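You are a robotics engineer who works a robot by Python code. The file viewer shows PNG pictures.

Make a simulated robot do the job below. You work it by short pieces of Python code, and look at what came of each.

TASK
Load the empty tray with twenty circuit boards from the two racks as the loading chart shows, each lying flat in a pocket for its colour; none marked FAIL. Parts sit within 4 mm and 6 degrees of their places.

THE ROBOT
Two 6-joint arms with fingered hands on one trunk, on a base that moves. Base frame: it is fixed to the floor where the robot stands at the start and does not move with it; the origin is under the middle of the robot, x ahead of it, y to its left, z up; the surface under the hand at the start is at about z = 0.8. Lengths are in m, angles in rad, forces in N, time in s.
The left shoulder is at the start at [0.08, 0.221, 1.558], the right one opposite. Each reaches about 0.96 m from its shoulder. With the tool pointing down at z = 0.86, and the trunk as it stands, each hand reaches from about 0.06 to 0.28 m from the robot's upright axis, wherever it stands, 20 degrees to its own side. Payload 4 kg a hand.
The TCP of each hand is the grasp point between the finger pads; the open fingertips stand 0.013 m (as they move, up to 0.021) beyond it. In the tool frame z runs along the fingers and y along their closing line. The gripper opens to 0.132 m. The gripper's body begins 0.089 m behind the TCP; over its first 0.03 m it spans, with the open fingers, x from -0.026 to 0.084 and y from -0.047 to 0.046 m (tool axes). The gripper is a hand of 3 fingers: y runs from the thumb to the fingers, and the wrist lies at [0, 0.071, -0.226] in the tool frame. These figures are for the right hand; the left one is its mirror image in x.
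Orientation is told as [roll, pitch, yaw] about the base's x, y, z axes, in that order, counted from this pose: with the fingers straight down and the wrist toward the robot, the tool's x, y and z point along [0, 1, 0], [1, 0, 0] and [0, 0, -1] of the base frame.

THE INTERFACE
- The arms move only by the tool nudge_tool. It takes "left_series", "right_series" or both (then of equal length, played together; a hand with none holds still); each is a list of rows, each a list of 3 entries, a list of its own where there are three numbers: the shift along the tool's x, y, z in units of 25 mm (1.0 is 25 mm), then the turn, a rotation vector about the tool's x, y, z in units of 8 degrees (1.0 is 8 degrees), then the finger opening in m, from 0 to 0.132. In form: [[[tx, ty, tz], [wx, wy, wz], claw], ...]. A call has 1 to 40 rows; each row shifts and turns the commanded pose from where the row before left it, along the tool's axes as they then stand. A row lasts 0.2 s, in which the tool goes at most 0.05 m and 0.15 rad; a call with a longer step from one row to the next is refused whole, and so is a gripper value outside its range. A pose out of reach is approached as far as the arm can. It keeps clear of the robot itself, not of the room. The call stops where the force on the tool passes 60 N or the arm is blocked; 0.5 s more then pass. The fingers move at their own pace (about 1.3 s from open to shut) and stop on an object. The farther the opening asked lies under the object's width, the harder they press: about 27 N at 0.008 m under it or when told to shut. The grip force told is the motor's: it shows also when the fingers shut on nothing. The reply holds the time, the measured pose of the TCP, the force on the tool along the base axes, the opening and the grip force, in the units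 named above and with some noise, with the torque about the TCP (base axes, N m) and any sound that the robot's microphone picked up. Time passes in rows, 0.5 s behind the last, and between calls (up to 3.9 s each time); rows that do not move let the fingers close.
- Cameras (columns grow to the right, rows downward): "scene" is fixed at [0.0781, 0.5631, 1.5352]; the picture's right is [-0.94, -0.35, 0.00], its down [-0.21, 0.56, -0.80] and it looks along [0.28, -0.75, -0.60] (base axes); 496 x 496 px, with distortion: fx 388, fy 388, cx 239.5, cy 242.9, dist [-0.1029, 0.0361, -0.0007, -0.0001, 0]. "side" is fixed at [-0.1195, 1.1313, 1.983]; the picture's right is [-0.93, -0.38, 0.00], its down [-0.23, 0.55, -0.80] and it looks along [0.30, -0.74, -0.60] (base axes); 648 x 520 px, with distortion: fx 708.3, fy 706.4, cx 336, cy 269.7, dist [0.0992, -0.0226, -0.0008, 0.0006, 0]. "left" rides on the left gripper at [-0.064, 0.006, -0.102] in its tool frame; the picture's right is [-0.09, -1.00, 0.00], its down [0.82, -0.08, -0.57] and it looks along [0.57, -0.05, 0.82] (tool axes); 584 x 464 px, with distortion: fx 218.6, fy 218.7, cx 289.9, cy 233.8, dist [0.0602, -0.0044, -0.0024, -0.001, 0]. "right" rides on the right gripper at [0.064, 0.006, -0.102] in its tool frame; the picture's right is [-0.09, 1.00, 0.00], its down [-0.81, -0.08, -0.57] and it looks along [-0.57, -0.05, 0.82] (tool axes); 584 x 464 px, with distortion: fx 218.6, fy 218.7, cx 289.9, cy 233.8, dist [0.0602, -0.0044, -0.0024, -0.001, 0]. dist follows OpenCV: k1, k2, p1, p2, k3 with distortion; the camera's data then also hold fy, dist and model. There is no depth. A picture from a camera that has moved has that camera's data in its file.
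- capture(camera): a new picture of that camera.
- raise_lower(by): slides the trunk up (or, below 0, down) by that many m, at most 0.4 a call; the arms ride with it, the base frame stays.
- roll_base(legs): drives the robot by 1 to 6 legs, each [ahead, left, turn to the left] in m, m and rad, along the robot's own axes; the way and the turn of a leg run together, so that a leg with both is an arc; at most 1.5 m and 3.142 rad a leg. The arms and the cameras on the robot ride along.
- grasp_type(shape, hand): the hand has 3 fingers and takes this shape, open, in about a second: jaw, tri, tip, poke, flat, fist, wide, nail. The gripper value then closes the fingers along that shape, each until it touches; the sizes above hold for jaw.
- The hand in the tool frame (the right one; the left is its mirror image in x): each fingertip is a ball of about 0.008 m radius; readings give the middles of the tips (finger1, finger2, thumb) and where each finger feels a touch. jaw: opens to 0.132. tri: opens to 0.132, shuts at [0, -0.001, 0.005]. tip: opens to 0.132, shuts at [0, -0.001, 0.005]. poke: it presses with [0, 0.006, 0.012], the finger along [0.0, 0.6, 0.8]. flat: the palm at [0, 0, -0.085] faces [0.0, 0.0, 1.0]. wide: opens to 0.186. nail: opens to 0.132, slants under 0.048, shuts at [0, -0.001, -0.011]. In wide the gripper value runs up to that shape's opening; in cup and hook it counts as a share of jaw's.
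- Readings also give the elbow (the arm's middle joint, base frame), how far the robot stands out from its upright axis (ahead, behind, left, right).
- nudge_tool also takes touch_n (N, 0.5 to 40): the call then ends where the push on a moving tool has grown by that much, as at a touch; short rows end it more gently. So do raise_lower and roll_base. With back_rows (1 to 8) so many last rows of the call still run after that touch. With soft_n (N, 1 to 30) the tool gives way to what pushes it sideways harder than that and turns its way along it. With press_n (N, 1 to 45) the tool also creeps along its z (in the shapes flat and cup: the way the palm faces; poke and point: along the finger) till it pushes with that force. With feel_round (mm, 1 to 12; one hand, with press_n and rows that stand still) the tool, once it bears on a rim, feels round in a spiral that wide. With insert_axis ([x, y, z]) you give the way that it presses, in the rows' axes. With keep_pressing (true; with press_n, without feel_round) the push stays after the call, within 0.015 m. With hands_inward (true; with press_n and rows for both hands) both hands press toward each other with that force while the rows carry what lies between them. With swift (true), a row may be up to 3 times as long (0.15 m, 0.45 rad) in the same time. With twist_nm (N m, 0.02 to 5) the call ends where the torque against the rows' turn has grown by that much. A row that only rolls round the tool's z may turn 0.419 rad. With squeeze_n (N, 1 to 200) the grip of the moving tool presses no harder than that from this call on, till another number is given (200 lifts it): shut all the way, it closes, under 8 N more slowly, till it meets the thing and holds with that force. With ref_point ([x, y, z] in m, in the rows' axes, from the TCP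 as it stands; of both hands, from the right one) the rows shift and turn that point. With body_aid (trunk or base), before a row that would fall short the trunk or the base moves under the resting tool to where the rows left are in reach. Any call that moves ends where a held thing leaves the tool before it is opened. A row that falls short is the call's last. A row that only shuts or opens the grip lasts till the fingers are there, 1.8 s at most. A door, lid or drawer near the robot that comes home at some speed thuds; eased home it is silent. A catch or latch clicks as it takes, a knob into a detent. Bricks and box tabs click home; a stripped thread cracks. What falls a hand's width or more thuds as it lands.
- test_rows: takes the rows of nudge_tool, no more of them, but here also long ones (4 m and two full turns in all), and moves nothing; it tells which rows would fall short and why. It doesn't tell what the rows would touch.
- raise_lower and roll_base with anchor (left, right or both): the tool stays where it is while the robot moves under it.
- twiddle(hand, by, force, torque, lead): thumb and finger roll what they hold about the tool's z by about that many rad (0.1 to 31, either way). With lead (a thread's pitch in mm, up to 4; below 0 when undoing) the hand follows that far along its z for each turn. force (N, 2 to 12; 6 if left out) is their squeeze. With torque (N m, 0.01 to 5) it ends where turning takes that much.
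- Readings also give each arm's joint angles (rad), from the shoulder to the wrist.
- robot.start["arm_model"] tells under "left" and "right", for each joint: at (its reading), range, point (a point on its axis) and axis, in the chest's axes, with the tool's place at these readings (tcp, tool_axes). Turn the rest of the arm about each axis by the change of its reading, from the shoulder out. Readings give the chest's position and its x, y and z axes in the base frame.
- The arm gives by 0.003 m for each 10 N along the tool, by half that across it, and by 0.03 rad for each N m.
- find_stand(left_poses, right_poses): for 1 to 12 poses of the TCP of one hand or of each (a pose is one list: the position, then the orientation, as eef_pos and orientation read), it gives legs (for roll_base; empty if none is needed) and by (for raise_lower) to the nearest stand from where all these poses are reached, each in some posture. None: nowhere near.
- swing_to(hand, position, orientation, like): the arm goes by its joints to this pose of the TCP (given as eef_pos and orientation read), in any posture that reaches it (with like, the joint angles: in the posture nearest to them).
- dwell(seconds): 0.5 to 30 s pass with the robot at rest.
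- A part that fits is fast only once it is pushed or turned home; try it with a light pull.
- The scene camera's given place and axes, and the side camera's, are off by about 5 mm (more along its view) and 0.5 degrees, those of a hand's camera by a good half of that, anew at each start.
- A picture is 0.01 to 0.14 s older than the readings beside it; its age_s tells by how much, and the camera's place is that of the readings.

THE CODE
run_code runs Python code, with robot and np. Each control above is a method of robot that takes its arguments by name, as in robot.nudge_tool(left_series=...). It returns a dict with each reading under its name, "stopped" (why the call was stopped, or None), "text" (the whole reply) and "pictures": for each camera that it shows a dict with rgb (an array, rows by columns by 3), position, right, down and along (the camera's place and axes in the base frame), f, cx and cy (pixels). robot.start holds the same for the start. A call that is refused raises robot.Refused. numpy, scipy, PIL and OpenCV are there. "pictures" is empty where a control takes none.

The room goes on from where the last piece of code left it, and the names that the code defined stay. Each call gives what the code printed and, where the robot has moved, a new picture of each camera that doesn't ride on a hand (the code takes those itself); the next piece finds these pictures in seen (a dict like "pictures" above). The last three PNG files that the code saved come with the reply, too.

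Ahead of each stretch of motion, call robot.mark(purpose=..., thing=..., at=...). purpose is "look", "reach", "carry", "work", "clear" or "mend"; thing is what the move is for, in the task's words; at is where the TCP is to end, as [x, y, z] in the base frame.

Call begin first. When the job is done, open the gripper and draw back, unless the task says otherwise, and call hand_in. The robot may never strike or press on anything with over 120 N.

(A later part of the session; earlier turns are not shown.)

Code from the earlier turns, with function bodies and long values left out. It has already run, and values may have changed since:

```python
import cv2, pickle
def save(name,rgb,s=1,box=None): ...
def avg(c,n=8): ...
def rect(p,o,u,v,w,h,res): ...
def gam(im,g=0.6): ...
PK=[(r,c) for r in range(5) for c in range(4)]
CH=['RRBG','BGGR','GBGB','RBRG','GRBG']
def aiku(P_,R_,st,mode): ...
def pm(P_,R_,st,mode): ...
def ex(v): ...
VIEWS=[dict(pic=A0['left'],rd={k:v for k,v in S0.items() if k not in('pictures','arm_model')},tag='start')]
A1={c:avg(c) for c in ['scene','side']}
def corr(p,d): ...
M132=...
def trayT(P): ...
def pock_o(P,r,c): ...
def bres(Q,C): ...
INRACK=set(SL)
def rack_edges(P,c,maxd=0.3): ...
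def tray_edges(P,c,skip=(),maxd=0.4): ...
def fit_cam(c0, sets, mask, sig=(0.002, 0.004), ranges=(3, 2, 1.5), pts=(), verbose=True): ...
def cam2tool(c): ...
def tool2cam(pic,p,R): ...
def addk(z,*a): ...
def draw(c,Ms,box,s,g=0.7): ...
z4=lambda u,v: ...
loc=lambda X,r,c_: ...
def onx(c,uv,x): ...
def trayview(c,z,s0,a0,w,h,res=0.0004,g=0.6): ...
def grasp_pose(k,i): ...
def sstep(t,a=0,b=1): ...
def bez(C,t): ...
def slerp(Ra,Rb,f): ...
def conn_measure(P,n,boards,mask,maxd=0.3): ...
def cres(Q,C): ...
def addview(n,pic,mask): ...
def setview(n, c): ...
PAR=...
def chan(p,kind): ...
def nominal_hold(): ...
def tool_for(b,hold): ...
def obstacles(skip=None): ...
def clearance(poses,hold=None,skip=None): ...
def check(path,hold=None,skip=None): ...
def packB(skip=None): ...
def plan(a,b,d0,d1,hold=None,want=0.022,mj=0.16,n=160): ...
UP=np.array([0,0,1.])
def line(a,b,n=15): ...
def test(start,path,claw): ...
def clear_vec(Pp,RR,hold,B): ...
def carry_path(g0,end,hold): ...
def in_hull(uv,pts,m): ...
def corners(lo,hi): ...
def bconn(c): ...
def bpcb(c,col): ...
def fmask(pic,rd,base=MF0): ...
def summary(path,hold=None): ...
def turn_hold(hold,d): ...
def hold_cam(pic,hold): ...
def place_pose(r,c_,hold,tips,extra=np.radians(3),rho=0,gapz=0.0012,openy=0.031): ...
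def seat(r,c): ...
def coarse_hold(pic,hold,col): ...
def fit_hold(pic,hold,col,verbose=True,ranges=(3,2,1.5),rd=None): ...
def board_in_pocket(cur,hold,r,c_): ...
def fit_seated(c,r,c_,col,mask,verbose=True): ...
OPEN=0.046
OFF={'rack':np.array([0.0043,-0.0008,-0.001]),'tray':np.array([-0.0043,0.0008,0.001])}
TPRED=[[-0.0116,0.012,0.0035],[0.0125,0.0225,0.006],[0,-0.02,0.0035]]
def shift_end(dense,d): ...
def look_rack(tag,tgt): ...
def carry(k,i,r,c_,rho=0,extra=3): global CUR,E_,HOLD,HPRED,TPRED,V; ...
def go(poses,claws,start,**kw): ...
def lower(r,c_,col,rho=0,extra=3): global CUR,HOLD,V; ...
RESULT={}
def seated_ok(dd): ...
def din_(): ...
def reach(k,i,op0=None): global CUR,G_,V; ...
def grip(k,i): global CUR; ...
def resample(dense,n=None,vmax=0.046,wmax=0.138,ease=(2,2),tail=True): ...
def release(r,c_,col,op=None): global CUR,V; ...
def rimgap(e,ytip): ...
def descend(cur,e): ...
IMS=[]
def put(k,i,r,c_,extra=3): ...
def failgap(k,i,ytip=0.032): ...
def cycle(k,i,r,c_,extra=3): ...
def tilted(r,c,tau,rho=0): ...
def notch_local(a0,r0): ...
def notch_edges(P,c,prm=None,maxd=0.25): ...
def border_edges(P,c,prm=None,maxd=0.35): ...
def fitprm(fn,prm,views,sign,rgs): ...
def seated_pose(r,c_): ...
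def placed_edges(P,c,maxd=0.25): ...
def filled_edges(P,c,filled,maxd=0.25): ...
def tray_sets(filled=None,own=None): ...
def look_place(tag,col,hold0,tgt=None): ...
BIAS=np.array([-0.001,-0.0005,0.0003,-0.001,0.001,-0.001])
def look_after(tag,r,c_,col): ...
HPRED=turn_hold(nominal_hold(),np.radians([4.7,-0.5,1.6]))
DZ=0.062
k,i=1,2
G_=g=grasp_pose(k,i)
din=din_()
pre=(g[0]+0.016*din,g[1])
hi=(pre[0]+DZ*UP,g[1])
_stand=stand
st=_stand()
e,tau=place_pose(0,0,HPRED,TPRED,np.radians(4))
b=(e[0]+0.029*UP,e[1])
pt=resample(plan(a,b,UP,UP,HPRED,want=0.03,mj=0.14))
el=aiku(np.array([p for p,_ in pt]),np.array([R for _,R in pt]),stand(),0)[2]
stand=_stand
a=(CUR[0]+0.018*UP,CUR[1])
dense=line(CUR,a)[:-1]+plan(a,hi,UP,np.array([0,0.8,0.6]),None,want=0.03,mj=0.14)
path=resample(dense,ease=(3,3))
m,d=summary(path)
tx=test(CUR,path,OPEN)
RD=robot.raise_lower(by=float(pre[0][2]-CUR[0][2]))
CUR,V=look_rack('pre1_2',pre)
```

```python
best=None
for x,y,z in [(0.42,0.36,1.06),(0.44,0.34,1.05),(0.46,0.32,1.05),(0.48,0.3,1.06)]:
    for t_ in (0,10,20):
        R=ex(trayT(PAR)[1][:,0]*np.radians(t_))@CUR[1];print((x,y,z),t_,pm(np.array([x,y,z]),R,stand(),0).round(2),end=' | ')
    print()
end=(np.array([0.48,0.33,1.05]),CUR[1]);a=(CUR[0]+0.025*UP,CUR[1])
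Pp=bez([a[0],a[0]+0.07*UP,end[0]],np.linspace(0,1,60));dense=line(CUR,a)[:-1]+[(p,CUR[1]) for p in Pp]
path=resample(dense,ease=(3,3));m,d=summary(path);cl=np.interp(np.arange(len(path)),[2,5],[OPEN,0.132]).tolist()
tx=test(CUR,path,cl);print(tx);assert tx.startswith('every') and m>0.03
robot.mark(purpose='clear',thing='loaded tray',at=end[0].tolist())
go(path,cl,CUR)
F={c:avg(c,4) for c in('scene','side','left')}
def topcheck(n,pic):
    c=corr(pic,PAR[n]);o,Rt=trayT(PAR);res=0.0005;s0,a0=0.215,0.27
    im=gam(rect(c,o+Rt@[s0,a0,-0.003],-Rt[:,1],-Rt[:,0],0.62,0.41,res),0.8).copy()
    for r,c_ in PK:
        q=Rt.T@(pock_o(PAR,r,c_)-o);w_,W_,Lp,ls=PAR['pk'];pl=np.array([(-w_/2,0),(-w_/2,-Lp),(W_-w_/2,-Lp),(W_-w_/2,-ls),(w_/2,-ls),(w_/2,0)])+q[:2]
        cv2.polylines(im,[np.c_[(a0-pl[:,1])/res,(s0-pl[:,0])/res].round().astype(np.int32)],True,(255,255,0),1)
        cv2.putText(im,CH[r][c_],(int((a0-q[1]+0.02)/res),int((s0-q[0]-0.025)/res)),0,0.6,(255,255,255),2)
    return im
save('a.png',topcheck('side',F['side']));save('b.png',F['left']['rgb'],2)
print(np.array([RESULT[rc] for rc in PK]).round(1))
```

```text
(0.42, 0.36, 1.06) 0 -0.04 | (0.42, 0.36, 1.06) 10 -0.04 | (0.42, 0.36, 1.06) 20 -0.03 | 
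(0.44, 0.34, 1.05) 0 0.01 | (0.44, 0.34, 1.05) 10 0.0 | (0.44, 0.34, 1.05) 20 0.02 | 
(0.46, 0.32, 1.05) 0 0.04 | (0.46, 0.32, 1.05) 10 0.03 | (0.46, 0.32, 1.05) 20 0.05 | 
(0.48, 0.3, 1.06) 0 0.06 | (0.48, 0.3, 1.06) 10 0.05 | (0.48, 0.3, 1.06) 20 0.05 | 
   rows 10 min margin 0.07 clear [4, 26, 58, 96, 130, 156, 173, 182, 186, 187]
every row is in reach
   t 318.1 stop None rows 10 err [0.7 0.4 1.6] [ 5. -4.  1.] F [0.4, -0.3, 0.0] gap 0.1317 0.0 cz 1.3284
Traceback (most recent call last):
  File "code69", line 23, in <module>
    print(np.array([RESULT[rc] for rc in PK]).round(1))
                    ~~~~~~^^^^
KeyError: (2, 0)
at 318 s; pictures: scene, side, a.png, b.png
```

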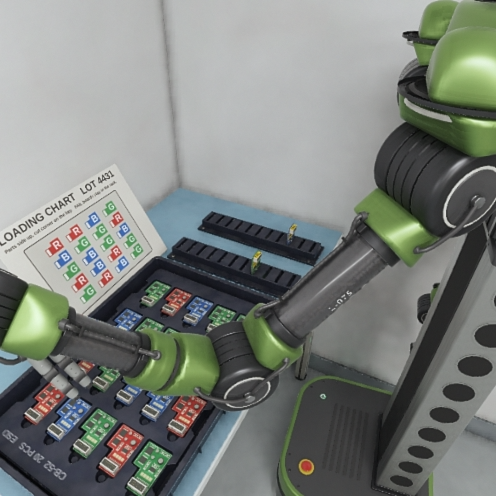

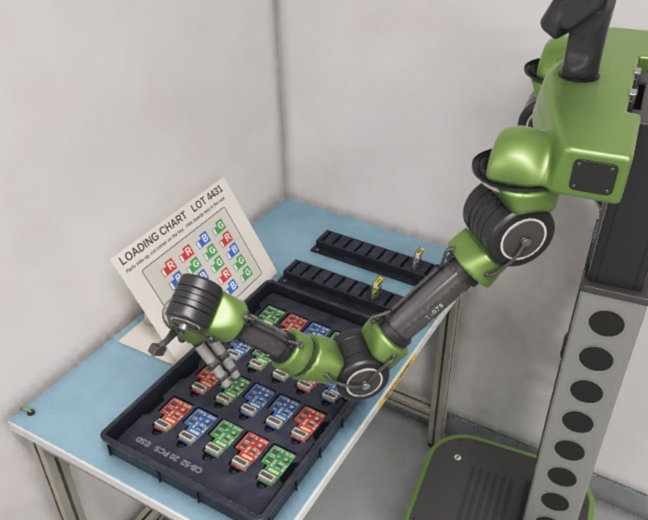

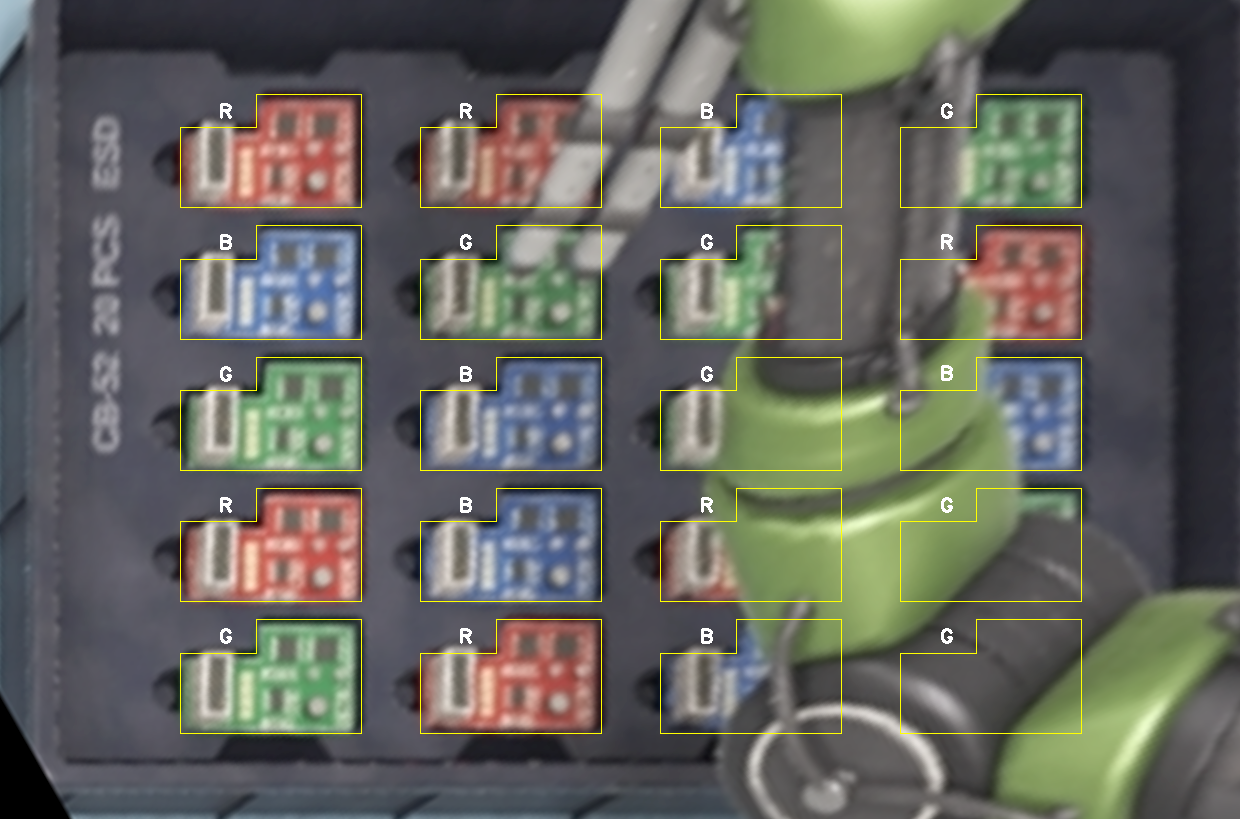

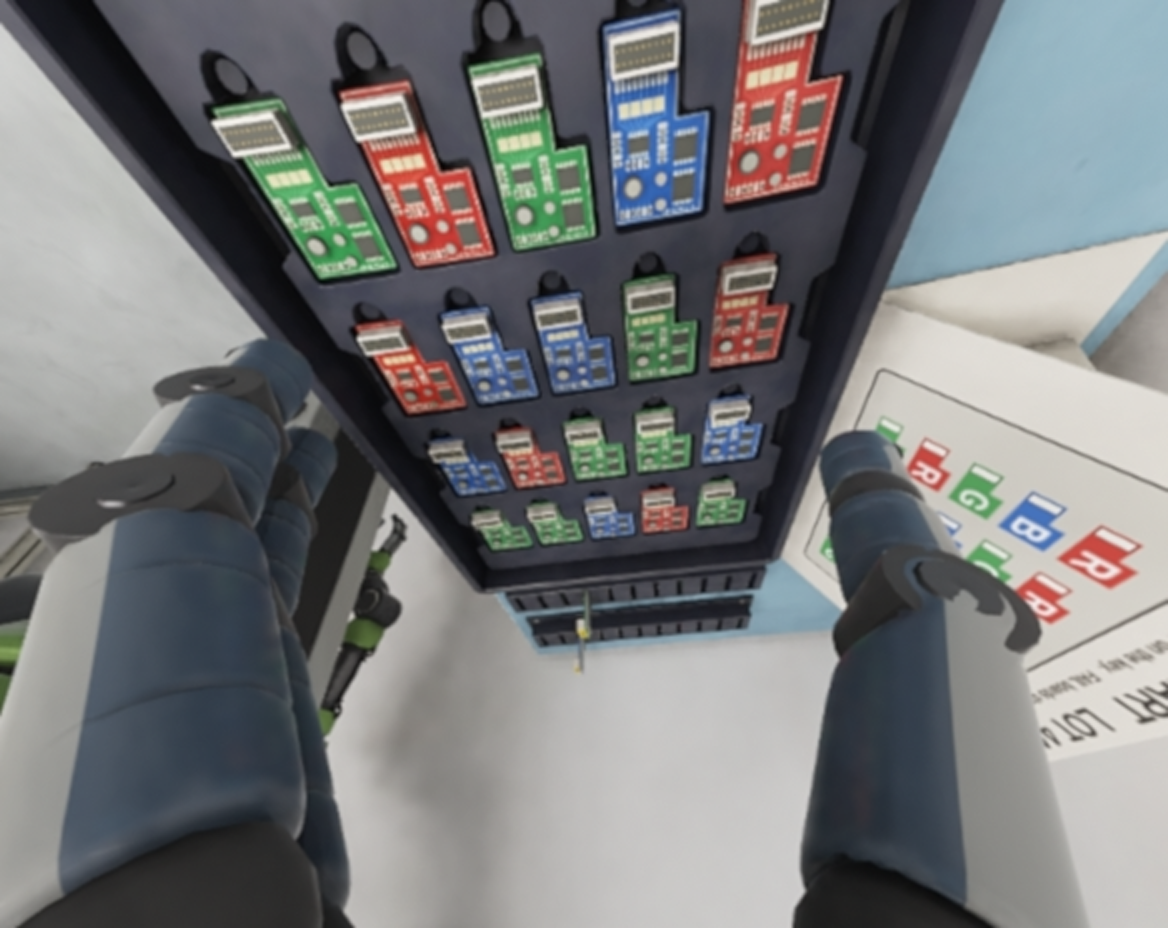

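```python
pic=F['left'];c,M,cov=fit_cam(corr(corr(pic,PAR['left']),BIAS),tray_sets(),M132,ranges=(4,3,2,1.5))
for r,c_ in PK:
    if c_<2 and (r,c_)!=(0,0):
        dd,cb,Mb,info=fit_seated(c,r,c_,CH[r][c_],M132,verbose=False);print((r,c_),CH[r][c_],dd.round(1),'at release',RESULT.get((r,c_),np.zeros(0)).round(1))
A_=np.array(list(RESULT.values()));print('max offset at release %.1f mm, max tilt %.1f, max yaw %.1f deg'%(np.hypot(A_[:,0],A_[:,1]).max(),np.abs(A_[:,3:5]).max(),np.abs(A_[:,5]).max()))
o,Rt=trayT(PAR);im=gam(rect(c,o+Rt@[0.19,0.22,-0.004],-Rt[:,1],-Rt[:,0],0.53,0.36,0.0004),0.8).copy()
for r,c_ in PK:
    q=Rt.T@(seat(r,c_)[0]-o);pl=np.array([(-17.6,0),(-17.6,-84),(34.5,-84),(34.5,-38),(17.6,-38),(17.6,0)])/1000+q[:2]
    cv2.polylines(im,[np.c_[(0.22-pl[:,1])/0.0004,(0.19-pl[:,0])/0.0004].round().astype(np.int32)],True,(255,255,0),1)
save('a.png',im)
save('b.png',np.hstack([A1['side']['rgb'][195:345,280:470],F['side']['rgb'][195:345,280:470]]),3)
```

```text
fit [] d [0. 0. 0. 0. 0. 0.] sd [2. 2. 2. 4. 4. 4.]
(0, 1) R [-0.9  1.1  0.7  0.4 -0.2 -1.4] at release [-0.4  0.3 -0.2  0.  -0.1 -1.7]
(1, 0) B [ 0.4 -0.1 -0.2  0.7  0.1 -1.1] at release [-0.2 -0.4 -0.9 -0.2 -0.  -1.2]
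(1, 1) G [-0.1  0.9  1.7  1.  -0.2 -0.6] at release [-0.4 -1.  -0.8 -0.2 -0.1 -0.8]
(2, 0) G [ 0.2 -2.7  0.2  1.   0.1 -0.6] at release []
(2, 1) B [ 0.9  0.6  2.3  1.2 -0.4 -0.7] at release [-0.1 -1.5 -0.5 -0.1 -0.3 -0.8]
(3, 0) R [-0.3 -2.5 -0.9  0.5  0.9 -1. ] at release [-1.4 -2.3 -0.   0.1 -0.2 -1. ]
(3, 1) B [ 0.4  0.3  0.6  0.6  0.  -0.2] at release [-0.8 -0.6 -0.6 -0.1 -0.1 -0.6]
(4, 0) G [ 0.3 -0.5 -1.5  0.1  0.2 -0.8] at release [-0.3  0.6 -0.2 -0.1  0.1 -1. ]
(4, 1) R [ 3.1  0.6  0.7  0.5  0.9 -1.3] at release [ 1.3 -0.5 -0.7 -0.3  0.1 -0.9]
max offset at release 2.7 mm, max tilt 0.4, max yaw 1.7 deg
at 318 s; pictures: a.png, b.png
```

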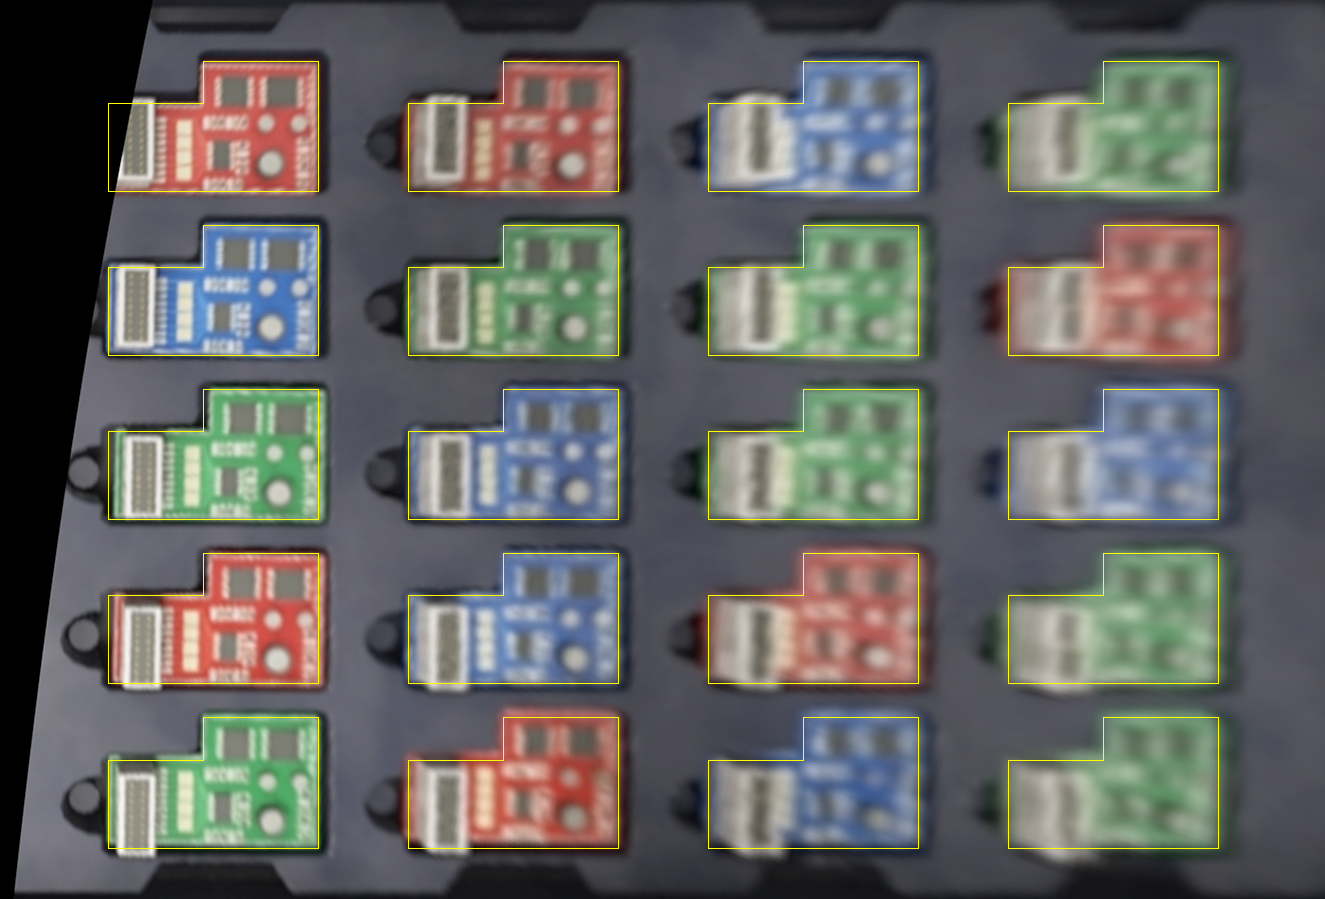

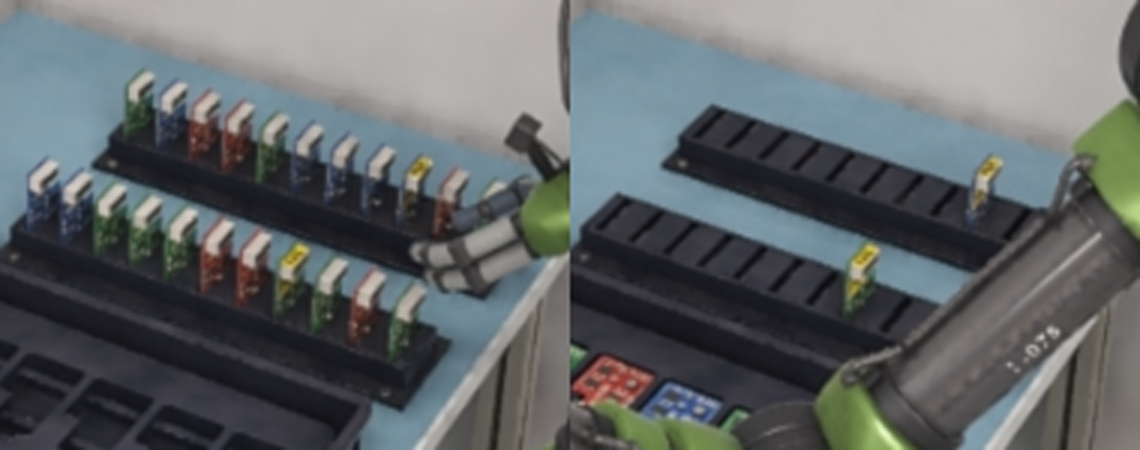

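Request:
hand_in()

```text
Handed in.
```

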